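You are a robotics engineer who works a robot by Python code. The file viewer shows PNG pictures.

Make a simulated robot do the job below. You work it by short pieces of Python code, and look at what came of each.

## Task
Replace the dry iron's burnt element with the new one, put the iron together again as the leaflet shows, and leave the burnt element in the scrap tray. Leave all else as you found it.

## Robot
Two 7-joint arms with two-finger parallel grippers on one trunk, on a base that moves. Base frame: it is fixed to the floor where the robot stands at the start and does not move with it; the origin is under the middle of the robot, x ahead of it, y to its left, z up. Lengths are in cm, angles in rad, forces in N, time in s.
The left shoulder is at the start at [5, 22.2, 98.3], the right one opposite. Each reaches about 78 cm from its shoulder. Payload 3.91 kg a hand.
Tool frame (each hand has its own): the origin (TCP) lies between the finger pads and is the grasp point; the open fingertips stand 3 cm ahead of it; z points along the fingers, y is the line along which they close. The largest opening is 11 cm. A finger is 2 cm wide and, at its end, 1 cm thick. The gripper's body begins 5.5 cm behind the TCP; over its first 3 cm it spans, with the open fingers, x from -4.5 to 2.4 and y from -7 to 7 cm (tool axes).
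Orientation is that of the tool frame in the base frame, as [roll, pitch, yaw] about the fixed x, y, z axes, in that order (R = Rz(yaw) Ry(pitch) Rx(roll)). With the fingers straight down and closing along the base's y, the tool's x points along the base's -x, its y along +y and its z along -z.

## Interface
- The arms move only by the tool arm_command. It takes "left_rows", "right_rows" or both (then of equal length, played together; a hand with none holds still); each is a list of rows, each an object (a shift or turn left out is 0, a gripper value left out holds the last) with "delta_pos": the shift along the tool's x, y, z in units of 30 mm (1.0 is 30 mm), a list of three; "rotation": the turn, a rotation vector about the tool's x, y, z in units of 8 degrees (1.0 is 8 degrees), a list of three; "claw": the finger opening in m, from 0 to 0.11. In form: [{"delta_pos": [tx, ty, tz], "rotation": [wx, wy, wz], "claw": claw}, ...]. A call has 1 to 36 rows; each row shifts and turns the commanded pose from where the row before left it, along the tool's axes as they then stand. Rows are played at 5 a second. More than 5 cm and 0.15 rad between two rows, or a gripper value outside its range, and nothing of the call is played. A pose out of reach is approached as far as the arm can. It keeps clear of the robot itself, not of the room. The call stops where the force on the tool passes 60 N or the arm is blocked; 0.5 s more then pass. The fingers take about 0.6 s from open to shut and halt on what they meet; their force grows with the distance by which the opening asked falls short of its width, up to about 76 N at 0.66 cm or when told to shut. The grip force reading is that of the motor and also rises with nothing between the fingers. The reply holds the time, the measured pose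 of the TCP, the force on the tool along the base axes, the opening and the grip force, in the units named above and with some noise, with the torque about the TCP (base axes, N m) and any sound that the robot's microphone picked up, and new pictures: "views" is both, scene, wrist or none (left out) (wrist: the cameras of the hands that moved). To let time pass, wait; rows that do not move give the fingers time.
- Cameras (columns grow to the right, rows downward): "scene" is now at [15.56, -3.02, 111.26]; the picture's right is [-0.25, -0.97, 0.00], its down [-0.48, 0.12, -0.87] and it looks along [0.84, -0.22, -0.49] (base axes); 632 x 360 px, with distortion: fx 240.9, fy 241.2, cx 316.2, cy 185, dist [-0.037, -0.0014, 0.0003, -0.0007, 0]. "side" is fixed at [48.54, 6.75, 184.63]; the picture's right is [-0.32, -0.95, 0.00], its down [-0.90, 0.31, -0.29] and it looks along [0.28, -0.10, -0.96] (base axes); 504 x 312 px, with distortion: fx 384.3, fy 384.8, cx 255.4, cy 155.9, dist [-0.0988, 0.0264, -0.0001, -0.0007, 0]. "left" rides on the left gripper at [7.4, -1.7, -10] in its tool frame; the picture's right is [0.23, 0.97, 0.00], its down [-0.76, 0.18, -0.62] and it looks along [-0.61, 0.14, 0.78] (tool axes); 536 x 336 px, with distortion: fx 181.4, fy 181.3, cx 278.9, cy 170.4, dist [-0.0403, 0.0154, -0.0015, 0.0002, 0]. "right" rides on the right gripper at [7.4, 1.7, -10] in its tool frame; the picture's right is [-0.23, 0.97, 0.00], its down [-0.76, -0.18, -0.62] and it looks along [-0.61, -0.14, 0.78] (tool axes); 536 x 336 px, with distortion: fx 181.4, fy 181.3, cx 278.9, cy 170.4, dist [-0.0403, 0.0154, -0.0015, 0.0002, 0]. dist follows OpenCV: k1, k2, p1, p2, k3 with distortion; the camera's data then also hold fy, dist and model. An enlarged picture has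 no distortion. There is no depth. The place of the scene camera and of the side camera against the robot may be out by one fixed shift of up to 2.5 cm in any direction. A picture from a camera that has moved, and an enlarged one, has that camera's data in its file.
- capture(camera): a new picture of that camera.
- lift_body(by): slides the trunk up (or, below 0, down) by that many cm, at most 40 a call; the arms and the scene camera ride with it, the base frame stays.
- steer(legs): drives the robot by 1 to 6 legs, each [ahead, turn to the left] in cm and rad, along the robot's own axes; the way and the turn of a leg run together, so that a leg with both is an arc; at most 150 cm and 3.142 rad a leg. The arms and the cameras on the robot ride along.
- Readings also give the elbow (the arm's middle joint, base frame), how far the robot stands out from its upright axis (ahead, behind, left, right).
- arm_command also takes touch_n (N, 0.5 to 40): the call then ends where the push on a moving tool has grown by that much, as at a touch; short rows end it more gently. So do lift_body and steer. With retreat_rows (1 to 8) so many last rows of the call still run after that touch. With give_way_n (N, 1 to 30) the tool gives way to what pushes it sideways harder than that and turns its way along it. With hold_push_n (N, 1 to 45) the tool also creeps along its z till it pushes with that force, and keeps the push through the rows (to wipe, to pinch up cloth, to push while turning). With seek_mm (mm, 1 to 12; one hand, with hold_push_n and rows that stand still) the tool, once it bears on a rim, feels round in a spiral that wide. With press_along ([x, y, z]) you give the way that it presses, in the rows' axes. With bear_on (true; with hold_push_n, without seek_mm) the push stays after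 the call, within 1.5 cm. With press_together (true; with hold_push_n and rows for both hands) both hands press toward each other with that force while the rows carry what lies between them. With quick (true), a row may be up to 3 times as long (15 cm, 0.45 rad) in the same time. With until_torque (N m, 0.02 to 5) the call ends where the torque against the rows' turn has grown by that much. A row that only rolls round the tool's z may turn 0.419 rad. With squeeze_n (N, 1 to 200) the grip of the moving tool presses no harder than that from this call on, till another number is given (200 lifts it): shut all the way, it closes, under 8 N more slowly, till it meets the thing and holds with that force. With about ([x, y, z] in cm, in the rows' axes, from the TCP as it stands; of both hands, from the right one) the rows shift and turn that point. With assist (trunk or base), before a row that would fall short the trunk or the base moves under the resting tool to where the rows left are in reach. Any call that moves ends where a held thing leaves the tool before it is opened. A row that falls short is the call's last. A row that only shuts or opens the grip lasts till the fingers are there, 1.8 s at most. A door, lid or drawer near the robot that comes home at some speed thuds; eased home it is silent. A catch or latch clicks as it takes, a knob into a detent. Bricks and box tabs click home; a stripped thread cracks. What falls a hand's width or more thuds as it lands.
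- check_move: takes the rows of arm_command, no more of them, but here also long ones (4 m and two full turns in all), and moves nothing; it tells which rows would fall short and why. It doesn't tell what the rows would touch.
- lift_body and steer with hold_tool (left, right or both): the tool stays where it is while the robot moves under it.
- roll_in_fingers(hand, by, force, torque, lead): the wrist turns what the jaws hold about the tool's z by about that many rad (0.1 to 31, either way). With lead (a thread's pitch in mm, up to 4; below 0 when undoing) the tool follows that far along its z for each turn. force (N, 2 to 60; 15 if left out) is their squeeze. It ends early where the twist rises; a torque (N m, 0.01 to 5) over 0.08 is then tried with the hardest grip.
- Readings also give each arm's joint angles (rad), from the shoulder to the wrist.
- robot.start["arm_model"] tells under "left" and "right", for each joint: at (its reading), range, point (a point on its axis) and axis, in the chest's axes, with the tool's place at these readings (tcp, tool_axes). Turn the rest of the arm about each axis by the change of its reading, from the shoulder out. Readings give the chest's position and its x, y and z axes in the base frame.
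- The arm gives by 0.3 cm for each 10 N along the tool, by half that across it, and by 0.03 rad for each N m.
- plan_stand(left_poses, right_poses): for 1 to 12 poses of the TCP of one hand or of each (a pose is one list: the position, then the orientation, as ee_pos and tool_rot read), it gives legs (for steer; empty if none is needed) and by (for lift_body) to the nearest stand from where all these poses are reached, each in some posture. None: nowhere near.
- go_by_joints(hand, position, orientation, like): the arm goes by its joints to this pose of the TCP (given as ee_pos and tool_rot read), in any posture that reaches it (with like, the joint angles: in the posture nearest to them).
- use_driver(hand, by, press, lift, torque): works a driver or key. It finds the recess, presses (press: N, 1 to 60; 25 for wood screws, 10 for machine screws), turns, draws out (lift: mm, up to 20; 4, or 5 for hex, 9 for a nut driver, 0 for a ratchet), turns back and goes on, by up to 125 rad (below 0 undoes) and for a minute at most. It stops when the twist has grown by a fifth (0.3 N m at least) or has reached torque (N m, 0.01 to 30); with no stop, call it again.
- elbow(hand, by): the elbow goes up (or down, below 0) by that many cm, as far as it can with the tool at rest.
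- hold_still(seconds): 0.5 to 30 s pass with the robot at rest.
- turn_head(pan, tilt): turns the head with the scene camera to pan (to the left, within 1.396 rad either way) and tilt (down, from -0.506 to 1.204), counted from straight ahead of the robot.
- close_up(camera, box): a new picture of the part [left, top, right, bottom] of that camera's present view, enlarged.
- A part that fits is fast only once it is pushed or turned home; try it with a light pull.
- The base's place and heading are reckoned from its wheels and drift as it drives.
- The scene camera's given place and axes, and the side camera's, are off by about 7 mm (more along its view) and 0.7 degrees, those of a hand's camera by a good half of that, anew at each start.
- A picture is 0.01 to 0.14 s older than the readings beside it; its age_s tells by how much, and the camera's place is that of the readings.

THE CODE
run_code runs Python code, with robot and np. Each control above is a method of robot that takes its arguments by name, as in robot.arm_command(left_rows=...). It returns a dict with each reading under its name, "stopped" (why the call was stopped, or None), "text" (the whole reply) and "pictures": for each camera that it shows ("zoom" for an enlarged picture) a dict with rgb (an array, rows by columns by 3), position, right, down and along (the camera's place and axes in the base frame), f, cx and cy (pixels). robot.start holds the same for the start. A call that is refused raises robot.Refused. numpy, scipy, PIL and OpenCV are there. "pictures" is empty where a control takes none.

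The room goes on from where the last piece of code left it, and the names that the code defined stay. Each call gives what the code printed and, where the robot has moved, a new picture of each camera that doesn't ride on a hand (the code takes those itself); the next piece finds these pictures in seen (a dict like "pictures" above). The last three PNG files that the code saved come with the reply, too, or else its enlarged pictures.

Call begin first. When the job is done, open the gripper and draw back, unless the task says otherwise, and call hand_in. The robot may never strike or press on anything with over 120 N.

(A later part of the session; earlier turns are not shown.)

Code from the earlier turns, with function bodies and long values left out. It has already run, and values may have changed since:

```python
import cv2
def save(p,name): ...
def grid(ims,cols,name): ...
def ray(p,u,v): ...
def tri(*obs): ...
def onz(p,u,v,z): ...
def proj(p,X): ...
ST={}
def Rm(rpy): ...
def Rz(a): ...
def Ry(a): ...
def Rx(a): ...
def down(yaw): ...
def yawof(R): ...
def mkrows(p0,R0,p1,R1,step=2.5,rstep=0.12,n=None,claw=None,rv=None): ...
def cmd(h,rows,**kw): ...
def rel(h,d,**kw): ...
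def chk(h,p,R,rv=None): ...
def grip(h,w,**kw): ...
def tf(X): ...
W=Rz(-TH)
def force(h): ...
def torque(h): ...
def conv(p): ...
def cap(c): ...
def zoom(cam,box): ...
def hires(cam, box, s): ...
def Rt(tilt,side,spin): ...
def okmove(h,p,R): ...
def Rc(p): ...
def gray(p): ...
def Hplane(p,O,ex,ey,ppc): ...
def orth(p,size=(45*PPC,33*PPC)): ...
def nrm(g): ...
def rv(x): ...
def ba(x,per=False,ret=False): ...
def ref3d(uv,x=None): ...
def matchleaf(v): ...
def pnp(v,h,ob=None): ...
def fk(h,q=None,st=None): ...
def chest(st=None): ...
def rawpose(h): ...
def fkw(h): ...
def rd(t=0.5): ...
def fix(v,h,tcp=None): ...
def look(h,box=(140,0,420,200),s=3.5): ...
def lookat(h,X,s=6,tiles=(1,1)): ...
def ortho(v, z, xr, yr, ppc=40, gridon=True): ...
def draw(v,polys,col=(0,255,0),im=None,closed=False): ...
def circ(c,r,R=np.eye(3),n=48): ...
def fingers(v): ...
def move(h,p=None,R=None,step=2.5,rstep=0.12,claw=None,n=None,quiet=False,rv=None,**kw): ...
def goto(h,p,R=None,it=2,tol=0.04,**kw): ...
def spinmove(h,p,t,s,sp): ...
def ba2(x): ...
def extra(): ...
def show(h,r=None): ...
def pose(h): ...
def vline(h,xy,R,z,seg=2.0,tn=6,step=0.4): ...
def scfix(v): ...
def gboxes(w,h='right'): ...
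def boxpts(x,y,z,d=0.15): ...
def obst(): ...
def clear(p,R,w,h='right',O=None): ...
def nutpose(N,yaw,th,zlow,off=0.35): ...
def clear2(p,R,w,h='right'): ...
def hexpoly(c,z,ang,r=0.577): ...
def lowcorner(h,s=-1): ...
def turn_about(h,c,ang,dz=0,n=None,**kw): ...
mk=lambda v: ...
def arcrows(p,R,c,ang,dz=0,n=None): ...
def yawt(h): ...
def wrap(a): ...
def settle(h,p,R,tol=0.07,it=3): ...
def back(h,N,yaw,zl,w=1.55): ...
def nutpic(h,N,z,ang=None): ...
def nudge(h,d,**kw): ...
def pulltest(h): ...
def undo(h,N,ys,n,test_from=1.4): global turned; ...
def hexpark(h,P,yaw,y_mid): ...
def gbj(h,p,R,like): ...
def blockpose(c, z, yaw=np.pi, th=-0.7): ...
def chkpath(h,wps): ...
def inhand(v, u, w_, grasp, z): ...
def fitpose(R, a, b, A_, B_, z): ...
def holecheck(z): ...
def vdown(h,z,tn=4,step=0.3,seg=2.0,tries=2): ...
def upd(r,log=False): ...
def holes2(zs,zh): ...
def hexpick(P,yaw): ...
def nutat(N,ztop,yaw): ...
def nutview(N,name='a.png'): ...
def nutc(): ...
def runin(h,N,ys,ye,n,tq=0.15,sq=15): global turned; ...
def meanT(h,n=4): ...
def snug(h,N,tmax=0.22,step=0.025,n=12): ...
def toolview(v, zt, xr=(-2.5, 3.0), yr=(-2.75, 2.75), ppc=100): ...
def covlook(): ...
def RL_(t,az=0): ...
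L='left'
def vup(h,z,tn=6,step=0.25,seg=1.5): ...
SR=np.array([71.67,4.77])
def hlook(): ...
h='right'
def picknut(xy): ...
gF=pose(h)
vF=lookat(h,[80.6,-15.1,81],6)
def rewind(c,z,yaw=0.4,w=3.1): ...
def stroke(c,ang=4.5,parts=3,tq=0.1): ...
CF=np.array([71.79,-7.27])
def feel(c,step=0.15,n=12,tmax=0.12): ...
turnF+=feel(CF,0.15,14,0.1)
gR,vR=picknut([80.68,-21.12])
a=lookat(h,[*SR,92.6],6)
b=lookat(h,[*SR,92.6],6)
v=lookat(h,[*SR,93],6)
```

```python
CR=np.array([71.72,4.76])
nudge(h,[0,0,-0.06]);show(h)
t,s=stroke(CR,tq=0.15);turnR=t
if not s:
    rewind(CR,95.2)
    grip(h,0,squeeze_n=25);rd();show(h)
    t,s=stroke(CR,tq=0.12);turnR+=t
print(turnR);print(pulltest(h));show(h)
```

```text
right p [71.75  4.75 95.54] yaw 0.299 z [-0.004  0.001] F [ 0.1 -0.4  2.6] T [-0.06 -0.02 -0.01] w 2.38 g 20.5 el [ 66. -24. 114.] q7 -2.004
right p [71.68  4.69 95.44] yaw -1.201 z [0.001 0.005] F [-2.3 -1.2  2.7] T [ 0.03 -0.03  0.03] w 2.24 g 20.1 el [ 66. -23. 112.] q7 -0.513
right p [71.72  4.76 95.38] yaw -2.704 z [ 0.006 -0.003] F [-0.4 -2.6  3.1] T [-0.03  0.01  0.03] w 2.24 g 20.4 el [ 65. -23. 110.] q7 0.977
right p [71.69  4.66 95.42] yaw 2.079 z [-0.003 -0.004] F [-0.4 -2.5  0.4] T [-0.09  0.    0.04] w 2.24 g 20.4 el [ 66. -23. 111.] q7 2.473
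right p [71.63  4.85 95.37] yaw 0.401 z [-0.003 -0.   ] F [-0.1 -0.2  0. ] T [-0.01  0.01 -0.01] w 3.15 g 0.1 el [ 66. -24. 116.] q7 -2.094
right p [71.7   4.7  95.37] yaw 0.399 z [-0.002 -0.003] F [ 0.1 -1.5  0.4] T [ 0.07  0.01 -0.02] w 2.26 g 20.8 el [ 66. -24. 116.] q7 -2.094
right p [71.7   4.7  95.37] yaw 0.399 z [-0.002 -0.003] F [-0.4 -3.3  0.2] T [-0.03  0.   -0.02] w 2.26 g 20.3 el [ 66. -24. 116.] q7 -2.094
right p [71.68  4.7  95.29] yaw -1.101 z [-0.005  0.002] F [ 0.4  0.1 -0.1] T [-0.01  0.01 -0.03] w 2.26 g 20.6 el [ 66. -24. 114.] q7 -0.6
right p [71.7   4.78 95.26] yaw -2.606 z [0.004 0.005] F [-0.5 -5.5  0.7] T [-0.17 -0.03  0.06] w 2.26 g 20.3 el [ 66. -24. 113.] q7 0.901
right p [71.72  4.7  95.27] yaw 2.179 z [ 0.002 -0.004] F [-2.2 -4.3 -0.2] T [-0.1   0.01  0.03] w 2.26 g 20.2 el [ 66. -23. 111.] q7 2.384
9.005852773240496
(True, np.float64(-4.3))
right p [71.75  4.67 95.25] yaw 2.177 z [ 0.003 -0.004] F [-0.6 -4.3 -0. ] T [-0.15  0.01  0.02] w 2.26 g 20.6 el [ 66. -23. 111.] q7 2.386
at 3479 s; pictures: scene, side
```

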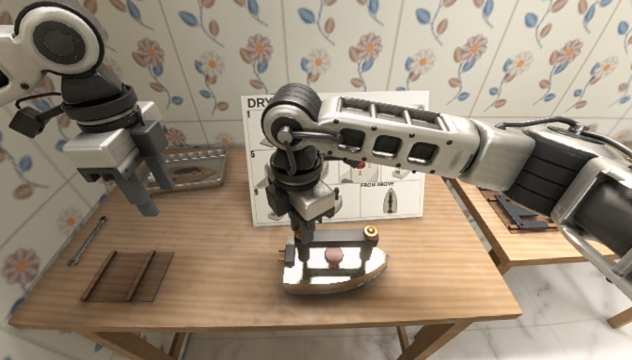

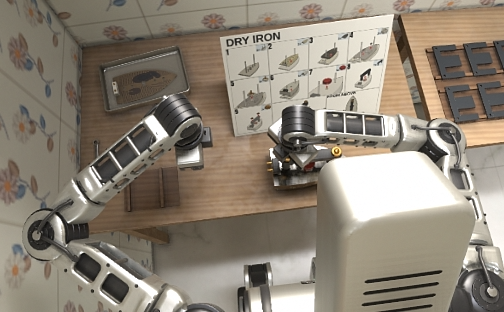

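```python
CR=np.array([71.70,4.72])
for k in range(4):
    rewind(CR,95.18 if k<2 else 95.1)
    if pose(h)[0][2]<94.98: nudge(h,[0,0,0.15])
    grip(h,0,squeeze_n=25);rd();show(h)
    t,s=stroke(CR);turnR+=t;print('total',turnR,turnR/2/np.pi)
    if s: break
save(zoom('scene',[270,180,400,300]),'c.png')
```

```text
right p [71.7   4.77 95.19] yaw 0.404 z [-0.004  0.001] F [-0.1 -0.2 -0.2] T [-0.01 -0.02  0.01] w 3.14 g 0.0 el [ 66. -23. 116.] q7 -2.1
right p [71.68  4.68 95.2 ] yaw 0.404 z [-0.004  0.001] F [-0.1 -0.1 -0. ] T [0. 0. 0.] w 2.36 g 20.7 el [ 66. -24. 116.] q7 -2.101
right p [71.68  4.68 95.2 ] yaw 0.404 z [-0.004  0.001] F [ 0.2  0.3 -0.2] T [-0.01  0.02  0.01] w 2.36 g 20.5 el [ 66. -24. 116.] q7 -2.101
right p [71.66  4.73 95.18] yaw -1.098 z [0.001 0.001] F [-3.4 -0.2  0.5] T [0.   0.   0.02] w 2.36 g 20.1 el [ 66. -23. 114.] q7 -0.6
right p [71.67  4.75 95.12] yaw -2.596 z [ 0.002 -0.005] F [-0.4 -3.   0.7] T [0.02 0.02 0.02] w 2.36 g 19.2 el [ 66. -23. 113.] q7 0.892
right p [71.79  4.72 95.2 ] yaw 2.185 z [-0.001 -0.004] F [-0.9 -3.5  0. ] T [-0.06 -0.    0.05] w 2.3 g 21.3 el [ 65. -23. 111.] q7 2.375
total 13.508244228858562 2.149903841515408
right p [71.72  4.75 95.18] yaw 0.397 z [-0.004  0.004] F [-0.1  0.1  0.2] T [-0.04  0.01  0.02] w 3.13 g 0.2 el [ 67. -24. 115.] q7 -2.094
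right p [71.72  4.75 95.18] yaw 0.397 z [-0.004  0.004] F [-0.1  0.   0.2] T [-0.03  0.   -0.01] w 2.39 g 20.6 el [ 67. -24. 115.] q7 -2.094
right p [71.71  4.76 95.18] yaw 0.397 z [-0.004  0.004] F [-0.3 -0.1 -0. ] T [-0.02  0.01 -0.03] w 2.39 g 20.5 el [ 67. -24. 115.] q7 -2.094
right p [71.69  4.69 95.13] yaw -1.104 z [0.003 0.002] F [-2.3 -0.7 -0.2] T [-0.04  0.02  0.02] w 2.39 g 20.3 el [ 66. -24. 115.] q7 -0.593
right p [71.68  4.72 95.12] yaw -2.604 z [ 0.003 -0.001] F [-0.1 -1.5  0.2] T [-0.02  0.03  0.01] w 2.39 g 20.3 el [ 66. -24. 113.] q7 0.901
right p [71.73  4.74 95.13] yaw 2.181 z [ 0.001 -0.002] F [ 0.3 -0.2 -0.1] T [-0.03  0.03  0.  ] w 2.39 g 20.7 el [ 65. -23. 111.] q7 2.381
total 18.00752917080071 2.865987280404432
right p [71.67  4.68 95.09] yaw 0.399 z [0.001 0.002] F [ 0.3  0.2 -0.2] T [0.03 0.05 0.  ] w 3.08 g 0.1 el [ 66. -23. 116.] q7 -2.091
right p [71.68  4.65 95.1 ] yaw 0.399 z [0.001 0.001] F [-0.   0.  -0.2] T [-0.04 -0.01 -0.01] w 2.35 g 20.3 el [ 66. -23. 116.] q7 -2.091
right p [71.68  4.66 95.1 ] yaw 0.399 z [0.001 0.001] F [ 0.5 -0.4  0.2] T [ 0.   -0.01 -0.02] w 2.35 g 20.8 el [ 66. -23. 116.] q7 -2.091
right p [71.68  4.88 95.17] yaw -1.102 z [0.002 0.001] F [0.3 3.3 0. ] T [-0.    0.01  0.01] w 2.24 g 21.5 el [ 66. -24. 115.] q7 -0.593
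right p [71.73  4.85 95.07] yaw -2.598 z [0.004 0.003] F [ 1.2  4.2 -0.2] T [0.13 0.03 0.  ] w 2.22 g 21.4 el [ 66. -24. 113.] q7 0.894
right p [71.81  4.74 95.15] yaw 2.189 z [ 0.    -0.002] F [-1.9  3.7  0.3] T [ 0.16 -0.07  0.03] w 2.22 g 20.8 el [ 65. -24. 111.] q7 2.372
total 22.50096411755409 3.5811396636421002
right p [71.65  4.78 95.02] yaw 0.399 z [ 0.004 -0.003] F [-0.   0.1 -0.1] T [0. 0. 0.] w 3.13 g 0.0 el [ 66. -24. 115.] q7 -2.087
right p [71.67  4.75 95.05] yaw 0.400 z [-0.001 -0.003] F [ 1.4 -0.4  0.2] T [-0.04 -0.06  0.  ] w 2.42 g 20.4 el [ 66. -24. 115.] q7 -2.091
right p [71.67  4.75 95.05] yaw 0.400 z [-0.001 -0.003] F [2.7 0.1 0.5] T [-0.02 -0.07  0.03] w 2.42 g 19.9 el [ 66. -24. 115.] q7 -2.091
right p [71.67  4.84 95.08] yaw -1.103 z [0.001 0.001] F [3.8 0.1 0.2] T [-0.02 -0.02  0.06] w 2.42 g 20.2 el [ 66. -23. 114.] q7 -0.592
right p [71.73  4.75 95.05] yaw -2.601 z [-0.     0.006] F [3.9 2.4 0.1] T [ 0.01 -0.1   0.02] w 2.42 g 20.3 el [ 66. -24. 113.] q7 0.894
right p [71.69  4.74 95.02] yaw -3.097 z [0.004 0.002] F [-0.9 -0.4  0.1] T [ 0.08  0.04 -0.03] w 2.42 g 20.2 el [ 66. -24. 112.] q7 1.391
stopped in row 7 (right hand): the torque grew by the amount asked; the commanded pose is now the measured one
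total 25.99820863695815 4.1377434161062965
at 3579 s; pictures: scene, side, c.png
```

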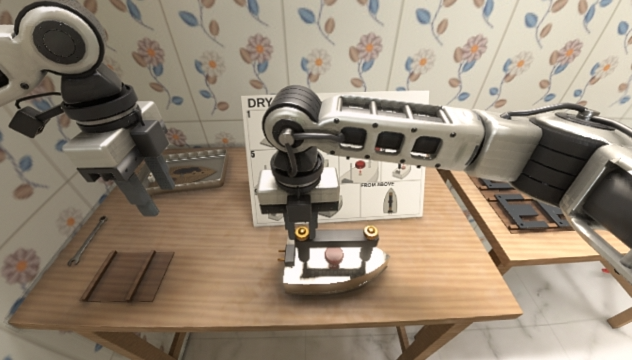

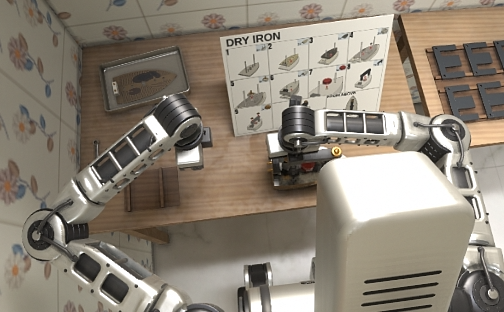

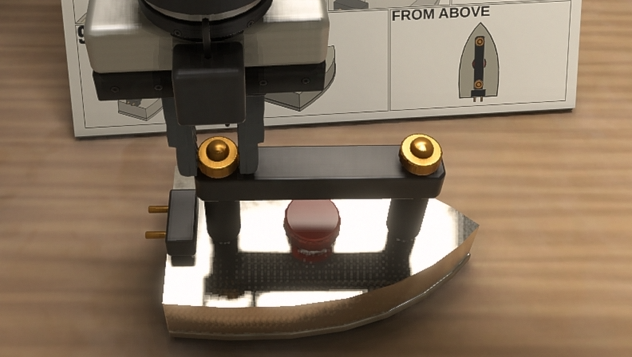

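```python
CR=np.array([71.72,4.75])
rewind(CR,95.05,yaw=-0.3)
grip(h,0,squeeze_n=45);rd();show(h)
v0=lookat(h,[*SR,92.7],6)
turnR+=feel(CR,0.12,20,0.18);print(turnR/2/np.pi)
v1=lookat(h,[*SR,92.7],6)
grid([toolview(v,2.35,(-1.75,1.75),(-1.75,1.75),150) for v in(v0,v1)],2,'a.png')
save(zoom('scene',[270,180,400,300]),'c.png')
```

```text
right p [71.81  4.83 95.08] yaw -0.306 z [ 0.    -0.005] F [ 0.2 -0.2  0.1] T [0.04 0.02 0.01] w 3.1 g 0.0 el [ 66. -23. 116.] q7 -1.391
right p [71.81  4.75 95.07] yaw -0.309 z [-0.002 -0.007] F [-0.1 -0.1  0.1] T [0.02 0.04 0.  ] w 2.31 g 44.4 el [ 66. -23. 116.] q7 -1.389
right p [71.81  4.75 95.07] yaw -0.309 z [-0.002 -0.007] F [-0.1  0.   0.4] T [-0.08  0.   -0.02] w 2.31 g 44.8 el [ 66. -23. 116.] q7 -1.389
6.3 deg Tz -0.005 F [-2.3 -3.1  0.6] w 2.23 [71.82  4.79 95.07]
13.4 deg Tz 0.055 F [-2.1 -3.4  0.3] w 2.21 [71.85  4.75 95.06]
20.2 deg Tz 0.070 F [-0.  -3.2  0.1] w 2.21 [71.82  4.77 95.03]
27.1 deg Tz 0.080 F [-0.2 -3.6  0.3] w 2.21 [71.83  4.76 95.08]
33.7 deg Tz 0.075 F [-2.5 -3.8  0.1] w 2.21 [71.82  4.75 95.02]
40.6 deg Tz 0.080 F [-2.7 -3.9 -0.1] w 2.21 [71.83  4.7  95.03]
47.4 deg Tz 0.110 F [-2.3 -4.   0.4] w 2.21 [71.79  4.68 95.01]
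54.4 deg Tz 0.090 F [-2.2 -3.4  0.1] w 2.21 [71.79  4.69 95.03]
61.3 deg Tz 0.125 F [-2.3 -3.8 -0.3] w 2.21 [71.8   4.66 94.99]
68.3 deg Tz 0.095 F [-0.4 -3.3  0.1] w 2.21 [71.79  4.67 94.98]
75.0 deg Tz 0.120 F [-0.9 -3.9  0.5] w 2.21 [71.76  4.66 94.95]
81.9 deg Tz 0.100 F [-2.1 -3.1  0.4] w 2.21 [71.76  4.68 94.99]
88.6 deg Tz 0.115 F [-2.1 -3.7 -0.1] w 2.22 [71.76  4.66 94.98]
95.6 deg Tz 0.130 F [-2.1 -3.2  0.2] w 2.22 [71.76  4.63 94.95]
102.6 deg Tz 0.105 F [-1.9 -2.7 -0. ] w 2.22 [71.75  4.66 94.97]
109.2 deg Tz 0.155 F [-2.  -3.9  0.5] w 2.22 [71.73  4.66 94.93]
116.4 deg Tz 0.190 F [-1.8 -4.   0. ] w 2.22 [71.72  4.67 94.98]
4.461015249387586
at 3622 s; pictures: scene, side, a.png, c.png
```

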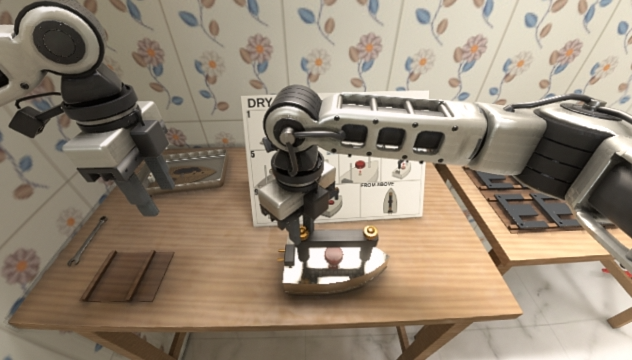

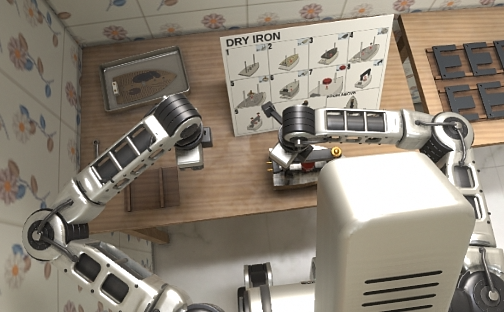

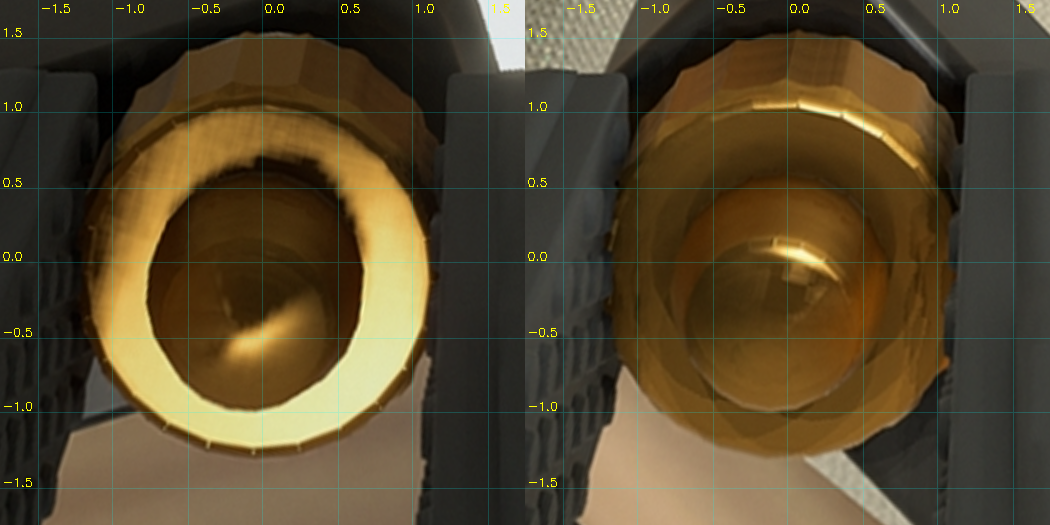

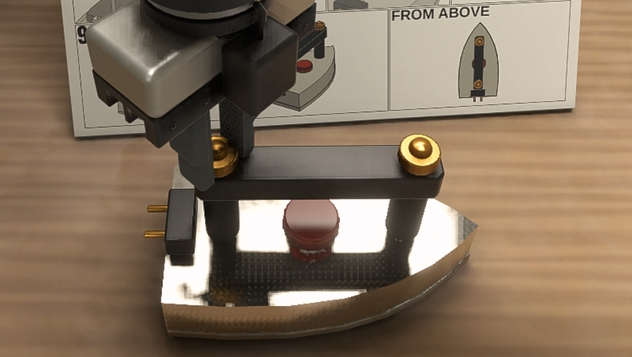

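```python
turnR+=feel(CR,0.05,8,0.235);print(turnR/2/np.pi)
save(zoom('scene',[270,180,400,300]),'c.png')
```

```text
2.8 deg Tz 0.135 F [-2.2 -3.8 -0. ] w 2.22 [71.74  4.68 95.04]
5.7 deg Tz 0.140 F [-2.2 -3.8  0. ] w 2.22 [71.72  4.67 95.06]
8.3 deg Tz 0.155 F [-1.6 -4.1 -0.1] w 2.22 [71.73  4.69 95.11]
11.4 deg Tz 0.135 F [-2.1 -4.5  0.2] w 2.22 [71.74  4.72 95.12]
13.8 deg Tz 0.130 F [-2.5 -4.3 -0. ] w 2.22 [71.68  4.72 95.06]
17.0 deg Tz 0.195 F [-2.1 -3.7  0.4] w 2.22 [71.71  4.71 95.07]
19.6 deg Tz 0.180 F [-1.9 -3.9  0.2] w 2.22 [71.7   4.73 95.11]
22.5 deg Tz 0.180 F [-2.3 -4.1  0.2] w 2.22 [71.69  4.71 95.11]
4.523566776348841
at 3634 s; pictures: scene, side, c.png
```

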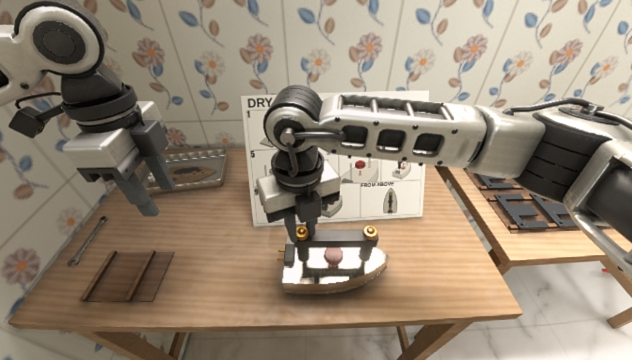

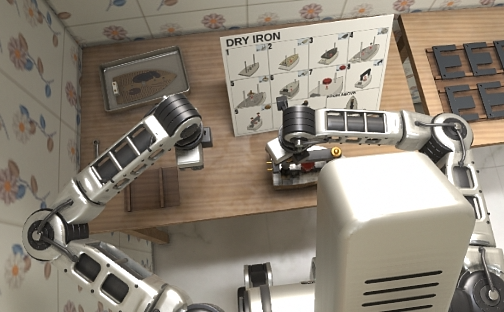

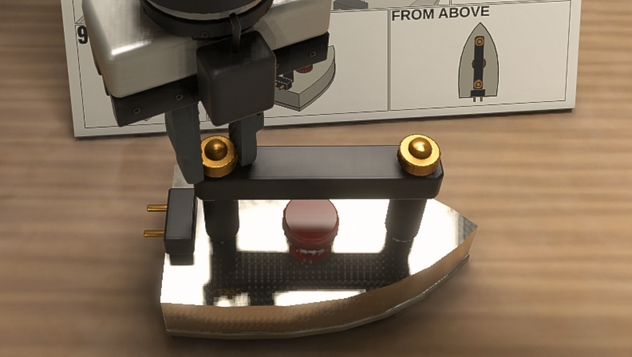

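```python
def feel2(c,step=0.1,n=12,tmax=0.2):
    y0=yawt(h)
    for i in range(n):
        r=turn_about(h,c,-step,dz=-0.1*step/2/np.pi,n=max(1,int(np.ceil(step/0.05))));ex_=extra();T=meanT(h,5)
        print('%.1f deg'%np.degrees((y0-yawt(h)+1)%(2*np.pi)-1),'Tz %.3f'%T[2],'F',np.round(force(h),1),'w',ST[h+'_width'],np.round(pose(h)[0],2),*ex_)
        if T[2]>tmax or ex_: break
    return (y0-yawt(h)+1)%(2*np.pi)-1
turnR+=feel2(CR,0.1,7,0.205);print(turnR/2/np.pi)
save(zoom('scene',[270,180,400,300]),'b.png')
turn_about(h,CR,0.02,n=1)
cmd(h,[{'claw':0.033},{}]);rd()
rel(h,[0,0,3.2],step=0.4,touch_n=3)
p,R=pose(h);turn_about(h,p[:2],(-0.3-yawt(h))%(2*np.pi));rd()
goto(h,[*CF,98.3],down(-0.3),it=1)
v=lookat(h,[*CF,92.7],6);save(ortho(v,92.68,(70.3,73.3),(-8.8,-5.8),150),'a.png')
```

```text
5.9 deg Tz 0.126 F [-2.6  0.4 -0.2] w 2.22 [71.8   4.79 95.05]
11.6 deg Tz 0.136 F [-0.1 -0.   0.4] w 2.22 [71.84  4.78 95.04]
17.4 deg Tz 0.150 F [-0.3  0.1 -0.1] w 2.21 [71.83  4.79 94.99]
23.0 deg Tz 0.144 F [-0.  -0.1  0.1] w 2.21 [71.86  4.8  95.01]
28.8 deg Tz 0.184 F [-0.1  3.7 -0.2] w 2.21 [71.8   4.82 95.  ]
34.4 deg Tz 0.180 F [ 0.5  3.4 -0. ] w 2.21 [71.83  4.78 94.97]
40.0 deg Tz 0.208 F [ 1.1  3.8 -0.1] w 2.21 [71.85  4.81 95.02]
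4.63469351628603
right p [71.71  4.6  98.1 ] yaw 2.862 z [0.009 0.009] F [-0.1 -0.2 -0.9] T [0.   0.03 0.  ] w 3.33 g 0.1 el [ 66. -24. 114.] q7 1.724
right p [71.78 -7.32 98.27] yaw -0.300 z [ 0.005 -0.004] F [0.  0.1 0.1] T [ 0.02  0.02 -0.01] w 3.33 g 0.1 el [ 62. -34. 116.] q7 -1.532
at 3672 s; pictures: scene, side, b.png, a.png
```

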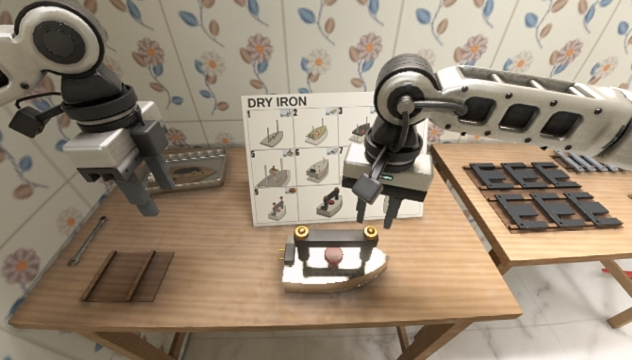

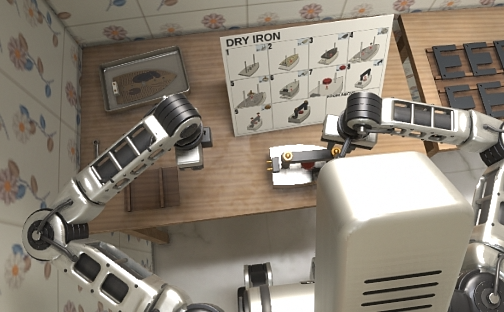

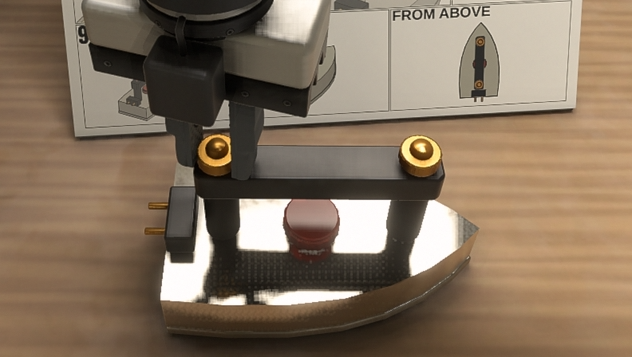

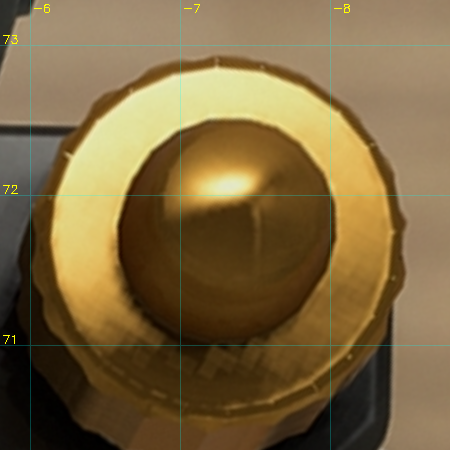

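```python
grid([zoom('scene',[275,258,335,298])['rgb'],zoom('scene',[335,245,395,292])['rgb']],2,'a.png')
v=look(h,(120,0,480,230),3);save(v,'c.png')
save(ortho(v,84.52,(65,79),(-15,10),45),'b.png')
```

```text
at 3672 s; pictures: a.png, c.png, b.png
```

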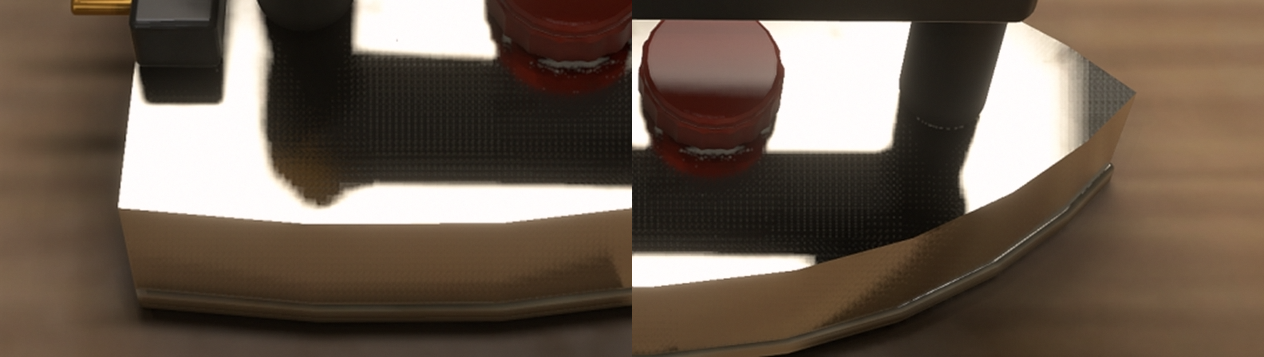

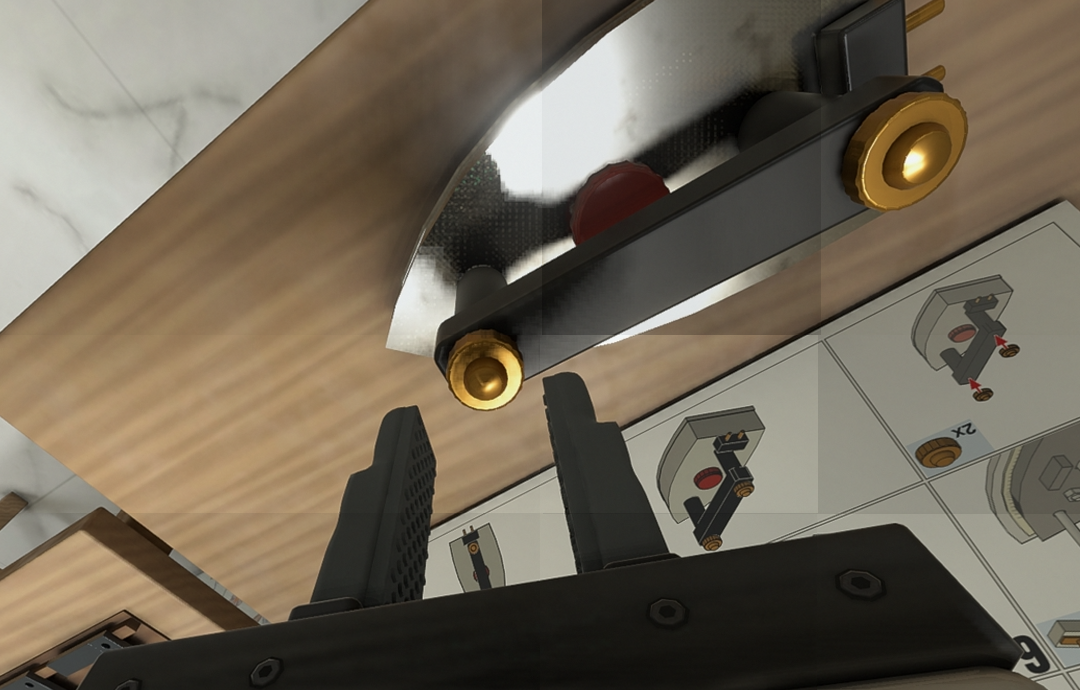

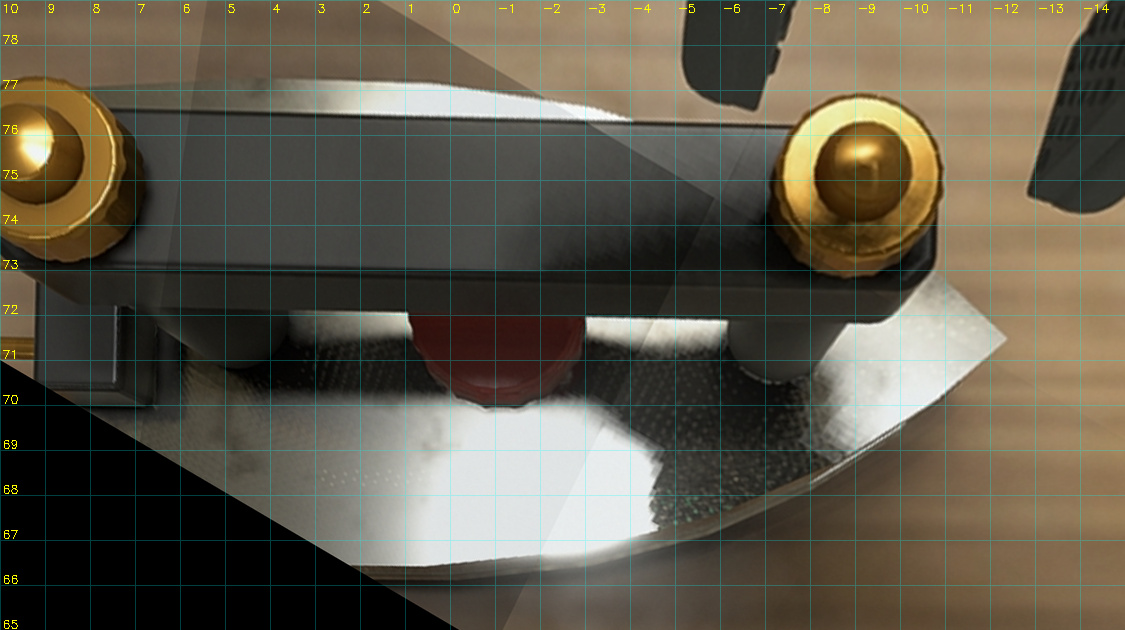

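```python
CF=np.array([71.71,-7.27])
goto(h,[*CF,98.0],down(0.2),it=0)
goto(h,[*CF,95.08],down(0.2),step=0.3,touch_n=3)
grip(h,0,squeeze_n=45);rd();show(h)
turnF+=feel2(CF,0.22,12,0.15);print(turnF/2/np.pi)
save(zoom('scene',[270,180,400,300]),'b.png')
```

```text
right p [71.56 -7.22 97.96] yaw 0.200 z [0.003 0.008] F [ 0.1 -0.1  0.1] T [ 0.03 -0.   -0.01] w 3.33 g 0.1 el [ 62. -35. 116.] q7 -2.028
right p [71.7  -7.17 95.19] yaw 0.199 z [ 0.008 -0.006] F [ 0.1 -0.4  0.2] T [-0.02  0.05  0.  ] w 3.33 g 0.2 el [ 63. -35. 115.] q7 -2.028
right p [71.66 -7.17 95.12] yaw 0.201 z [ 0.008 -0.004] F [0.1 1.6 0.1] T [ 0.   -0.01  0.  ] w 2.3 g 42.7 el [ 62. -34. 115.] q7 -2.03
right p [71.66 -7.17 95.12] yaw 0.201 z [ 0.008 -0.004] F [-0.4  2.6 -0.1] T [ 0.02 -0.01  0.04] w 2.3 g 42.8 el [ 62. -34. 115.] q7 -2.03
12.3 deg Tz 0.082 F [-0.1  0.3  0.1] w 2.3 [71.64 -7.2  95.16]
24.8 deg Tz 0.090 F [ 0.1 -0.2  0.1] w 2.3 [71.67 -7.18 95.18]
37.6 deg Tz 0.108 F [ 0.6 -0.3 -0.3] w 2.3 [71.66 -7.17 95.2 ]
50.0 deg Tz 0.110 F [-0.2 -0.   0.4] w 2.3 [71.63 -7.2  95.19]
62.9 deg Tz 0.116 F [-1.2 -2.7 -1.6] w 2.37 [71.64 -7.32 95.24]
75.1 deg Tz 0.090 F [-0.9  0.4 -0.1] w 2.37 [71.6  -7.26 95.26]
88.1 deg Tz -0.060 F [-0.5 -0.   0.3] w 2.25 [71.7  -7.33 95.27]
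100.3 deg Tz 0.120 F [-0.3  0.4  0.5] w 2.21 [71.66 -7.35 95.24]
113.3 deg Tz 0.140 F [-3.1 -0.1 -2.9] w 2.23 [71.67 -7.33 95.27]
125.9 deg Tz 0.150 F [-0.4 -0.4  2.9] w 2.23 [71.69 -7.38 95.27]
138.3 deg Tz 0.174 F [-0.2  0.1  2.8] w 2.24 [71.65 -7.35 95.24]
4.513998806556665
at 3723 s; pictures: scene, side, b.png
```

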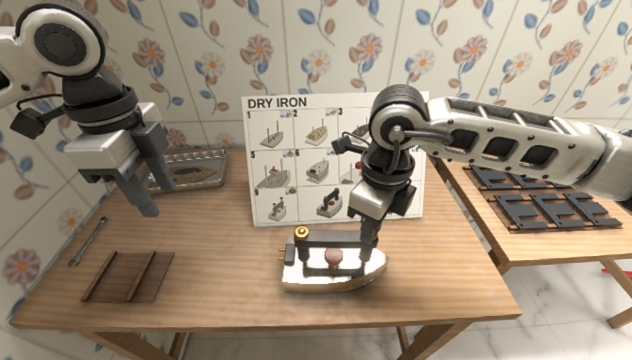

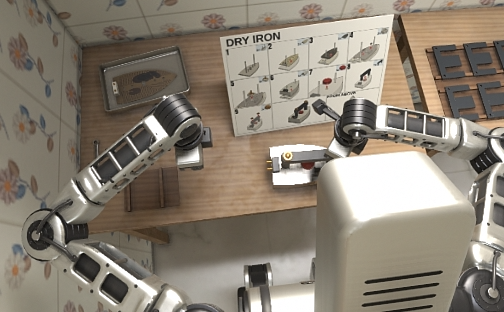

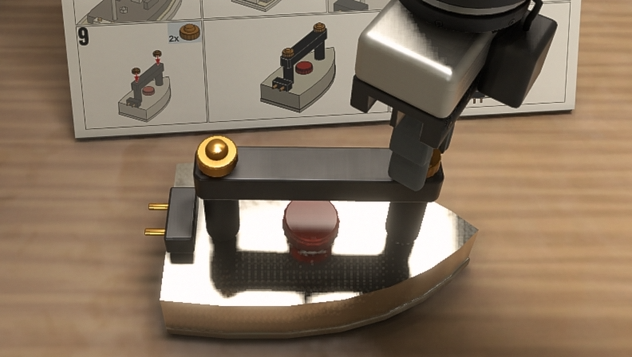

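```python
nudge(h,[0,0,0.0001]);
turnF+=feel2(CF,0.12,9,0.195);print(turnF/2/np.pi)
save(zoom('scene',[270,180,400,300]),'b.png')
```

```text
6.9 deg Tz 0.232 F [-2.2  3.   0.2] w 2.24 [71.64 -7.34 95.23]
4.533064746945556
at 3727 s; pictures: scene, side, b.png
```

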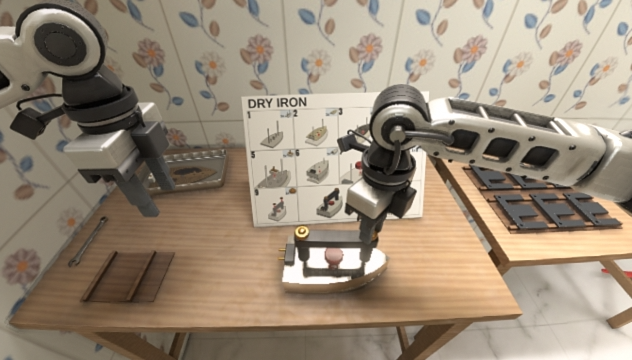

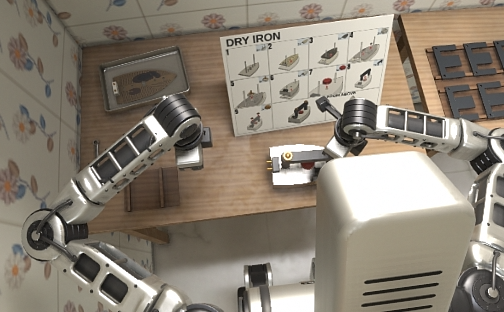

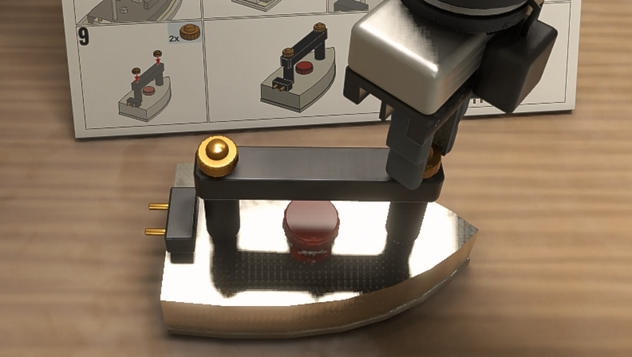

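```python
turn_about(h,CF,0.025,n=1)
cmd(h,[{'claw':0.036},{}]);rd();show(h)
rel(h,[0,0,3.5],step=0.4,touch_n=3)
goto(h,[70,-8,104],down(-np.pi/2),it=0)
goto(h,[66,-26,106],down(-np.pi/2),it=0,claw=8)
for t,y,z in [(15,23,102),(30,21,100),(45,19,98),(62,17,96)]:
    move(L,[70.5,y,z],RL_(np.radians(t)),step=1.5,rstep=0.07,claw=8,touch_n=8)
    if (W@np.array(ST['left_elbow']))[1]>52.5 or ST['stopped']: break
rd()
v=lookat(L,[71.75,0,87],4,(1,2));save(np.ascontiguousarray(np.rot90(v['rgb'],2)),'a.png')
v=lookat(L,[71.75,0,87],6,(2,3));save(np.ascontiguousarray(np.rot90(v['rgb'],2)),'b.png')
save(zoom('scene',[270,205,400,300]),'c.png')
```

```text
right p [71.73 -7.33 95.23] yaw -2.314 z [-0.009  0.002] F [ 0.2 -0.3 -0. ] T [ 0.03 -0.03 -0.01] w 3.66 g 0.0 el [ 62. -34. 112.] q7 0.459
right p [71.83 -7.27 98.77] yaw -2.312 z [-0.01   0.001] F [ 0.  -0.1  0.1] T [-0.01 -0.   -0.01] w 3.66 g 0.1 el [ 62. -34. 114.] q7 0.468
right p [ 69.74  -7.96 103.89] yaw -1.571 z [0.001 0.001] F [-0.2  0.1 -0.1] T [-0.02 -0.02  0.05] w 3.66 g 0.2 el [ 62. -35. 117.] q7 -0.206
right p [ 66.12 -26.05 105.91] yaw -1.571 z [0.001 0.001] F [ 0.3 -0.7  0.1] T [-0.02  0.01  0.  ] w 7.99 g 0.0 el [ 48. -47. 118.] q7 -0.648
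left p [ 70.55  23.   102.04] yaw -1.569 z [-0.001 -0.259] F [ 0.6 -0.4  0.3] T [ 0.03 -0.    0.01] w 8.04 g 0.1 el [ 53.  50. 116.] q7 -0.588
left p [70.44 20.97 99.96] yaw -1.573 z [-0.    -0.501] F [-0.9 -0.6 -0.1] T [ 0.    0.03 -0.01] w 8.04 g 0.0 el [ 51.  51. 114.] q7 -0.728
left p [70.65 19.04 97.88] yaw -1.573 z [-0.002 -0.703] F [ 0.7 -0.4 -0.3] T [ 0.   -0.01  0.01] w 8.04 g 0.0 el [ 49.  52. 112.] q7 -0.948
left p [70.56 16.85 96.06] yaw -1.570 z [ 0.005 -0.884] F [-0.7  0.5  0.2] T [-0.01  0.02  0.01] w 8.04 g 0.0 el [ 48.  52. 110.] q7 -1.326
at 3743 s; pictures: scene, side, a.png, b.png, c.png
```

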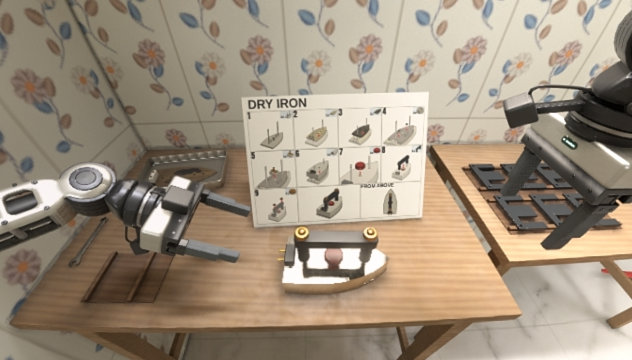

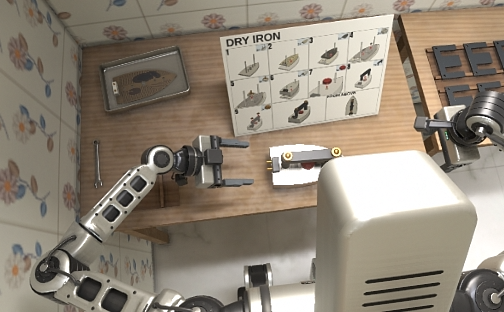

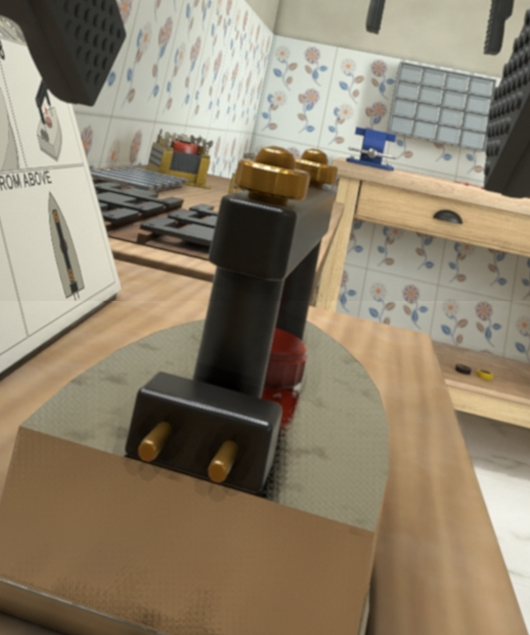

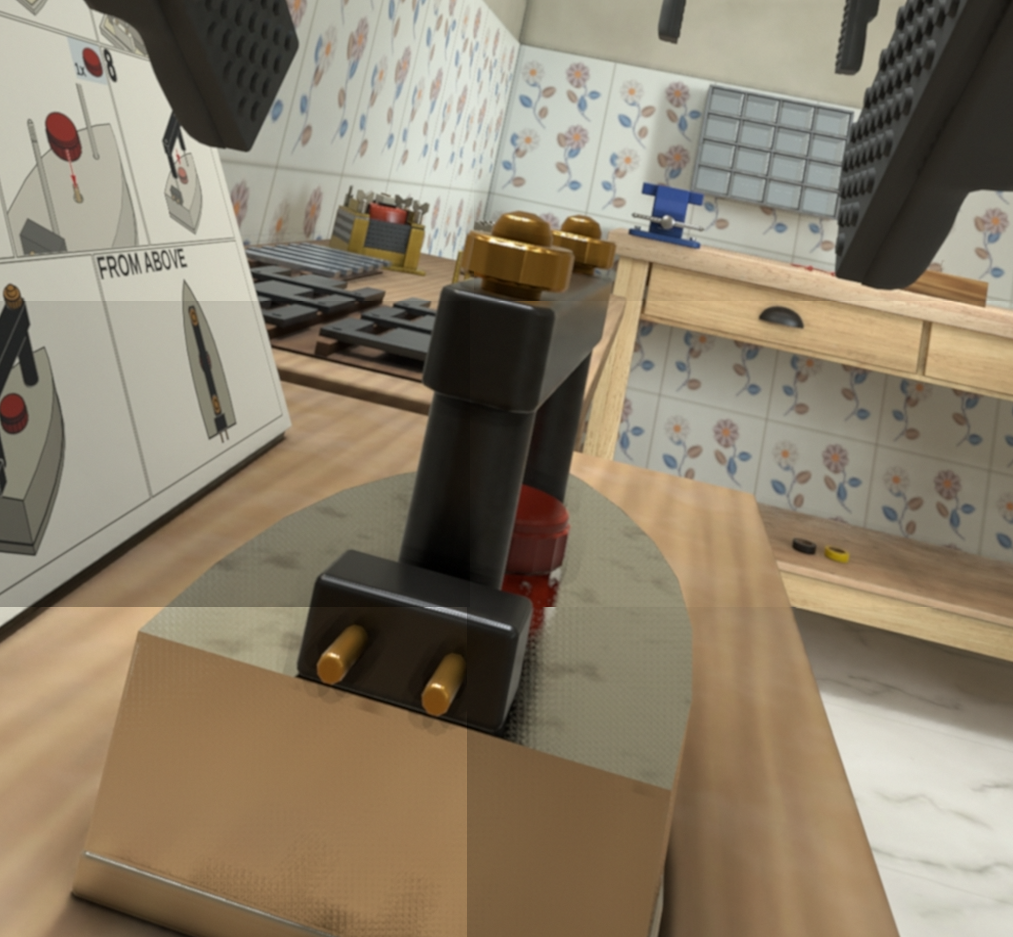

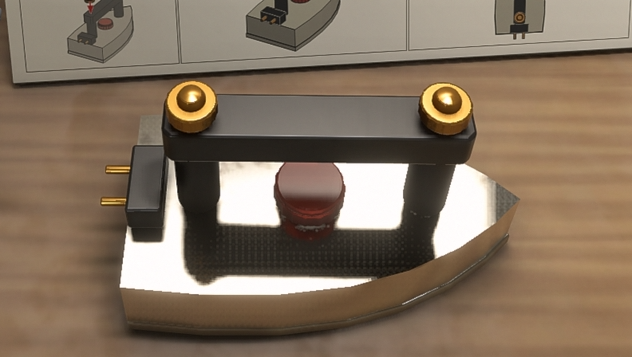

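```python
for t,y,z in [(45,18,99),(30,19.5,101),(15,21,103),(0,22,106)]:
    move(L,[70.5,y,z],RL_(np.radians(t)),step=1.5,rstep=0.07,touch_n=8)
    if (W@np.array(ST['left_elbow']))[1]>53 or ST['stopped']: break
move(L,[64,20,107],down(-np.pi/2),step=1.5,touch_n=8)
move('right',[62,-24,107],down(-np.pi/2),step=1.5,touch_n=8)
rd();show(L);show('right')
s0=robot.start['pictures']['side']['rgb'];s1=robot.capture(camera='side')['pictures']['side']['rgb']
grid([cv2.resize(s,None,fx=2,fy=2,interpolation=cv2.INTER_CUBIC) for s in (s0,s1)],1,'a.png')
save(zoom('side',[85,35,205,125]),'b.png')
```

```text
left p [70.4  18.09 98.99] yaw -1.562 z [-0.001 -0.71 ] F [-0.  -0.3 -0.3] T [0.01 0.01 0.07] w 8.04 g 0.1 el [ 50.  52. 113.] q7 -0.904
left p [ 70.56  19.65 101.01] yaw -1.575 z [ 0.004 -0.497] F [-0.7  0.9  0.2] T [-0.    0.01  0.01] w 8.04 g 0.0 el [ 52.  51. 114.] q7 -0.67
left p [ 70.42  21.01 102.98] yaw -1.573 z [ 0.001 -0.26 ] F [ 0.  -0.1 -0.5] T [-0.01 -0.   -0.04] w 8.04 g 0.1 el [ 55.  50. 116.] q7 -0.518
left p [ 70.55  21.82 105.98] yaw -1.571 z [-0.004 -0.005] F [ 0.3 -0.4 -0.4] T [-0.01 -0.01  0.  ] w 8.04 g 0.1 el [ 58.  47. 118.] q7 -0.405
left p [ 63.93  19.93 106.96] yaw -1.572 z [-0.002  0.003] F [ 0.8 -0.   0.5] T [ 0.   -0.02  0.02] w 8.04 g 0.0 el [ 57.  47. 119.] q7 -0.169
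right p [ 61.97 -24.02 107.09] yaw -1.571 z [0.003 0.   ] F [-0.6 -0.2 -0.1] T [ 0.01 -0.03  0.02] w 7.99 g 0.0 el [ 47. -47. 119.] q7 -0.508
left p [ 63.95  19.93 106.95] yaw -1.571 z [-0.002  0.003] F [-0.1 -0.1  0.4] T [0.   0.04 0.  ] w 8.04 g 0.1 el [ 57.  47. 119.] q7 -0.169
right p [ 61.99 -24.05 107.09] yaw -1.573 z [ 0.002 -0.   ] F [ 0.1 -0.4 -0.4] T [0.   0.03 0.  ] w 7.99 g 0.0 el [ 47. -47. 119.] q7 -0.508
at 3756 s; pictures: scene, side, a.png, b.png
```

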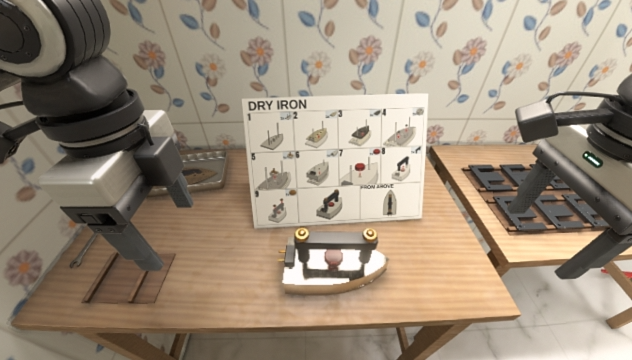

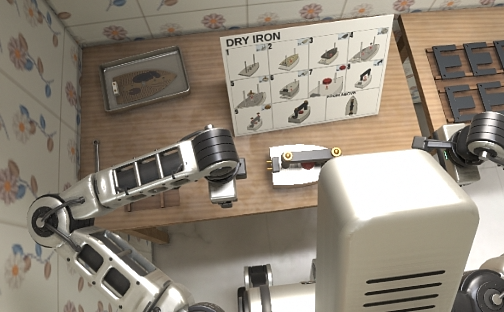

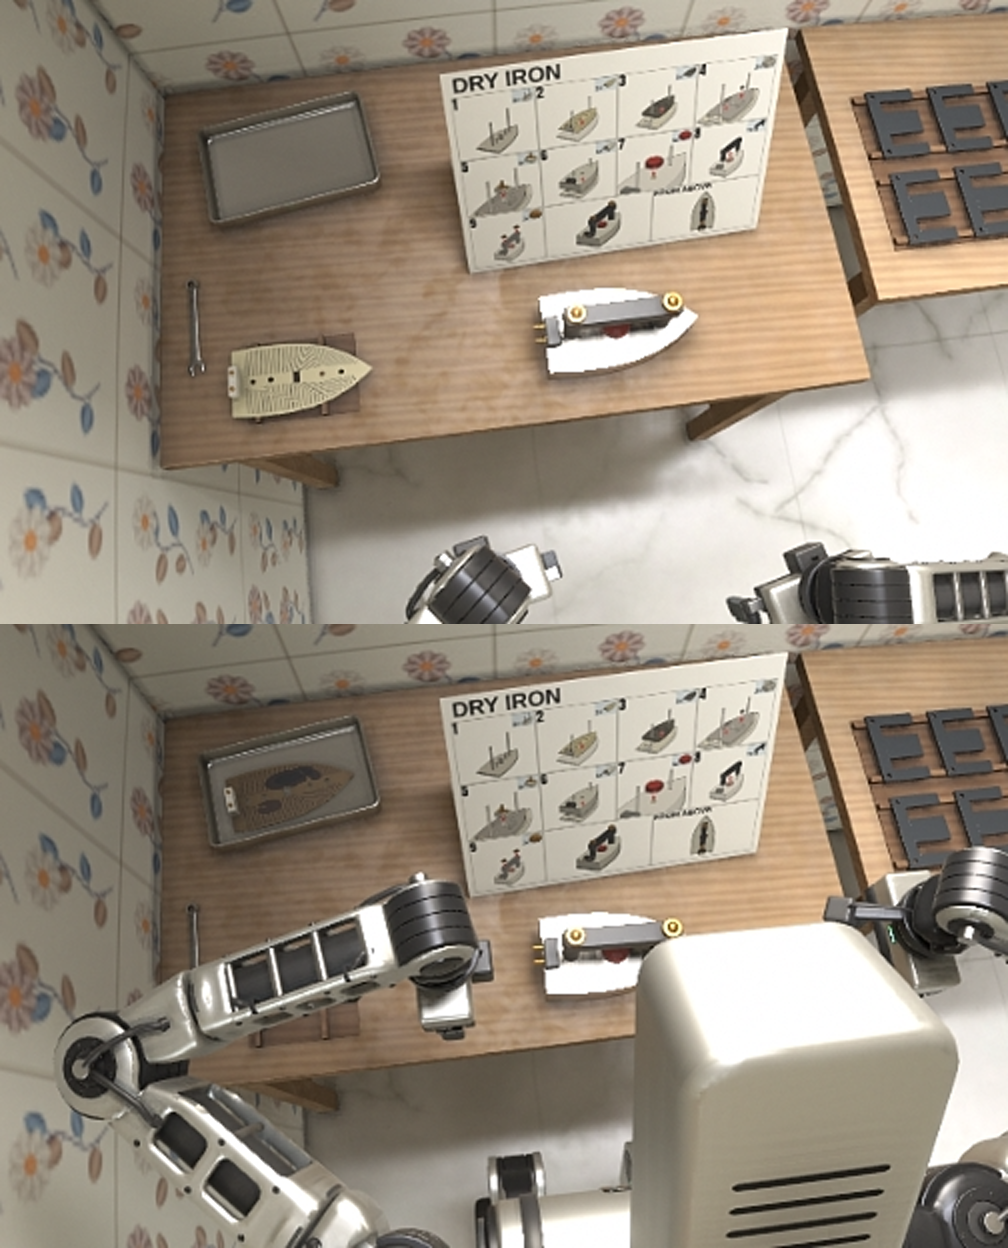

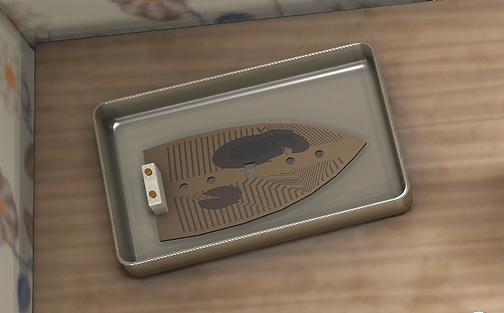

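Request:
hand_in()

```text
Handed in.
```

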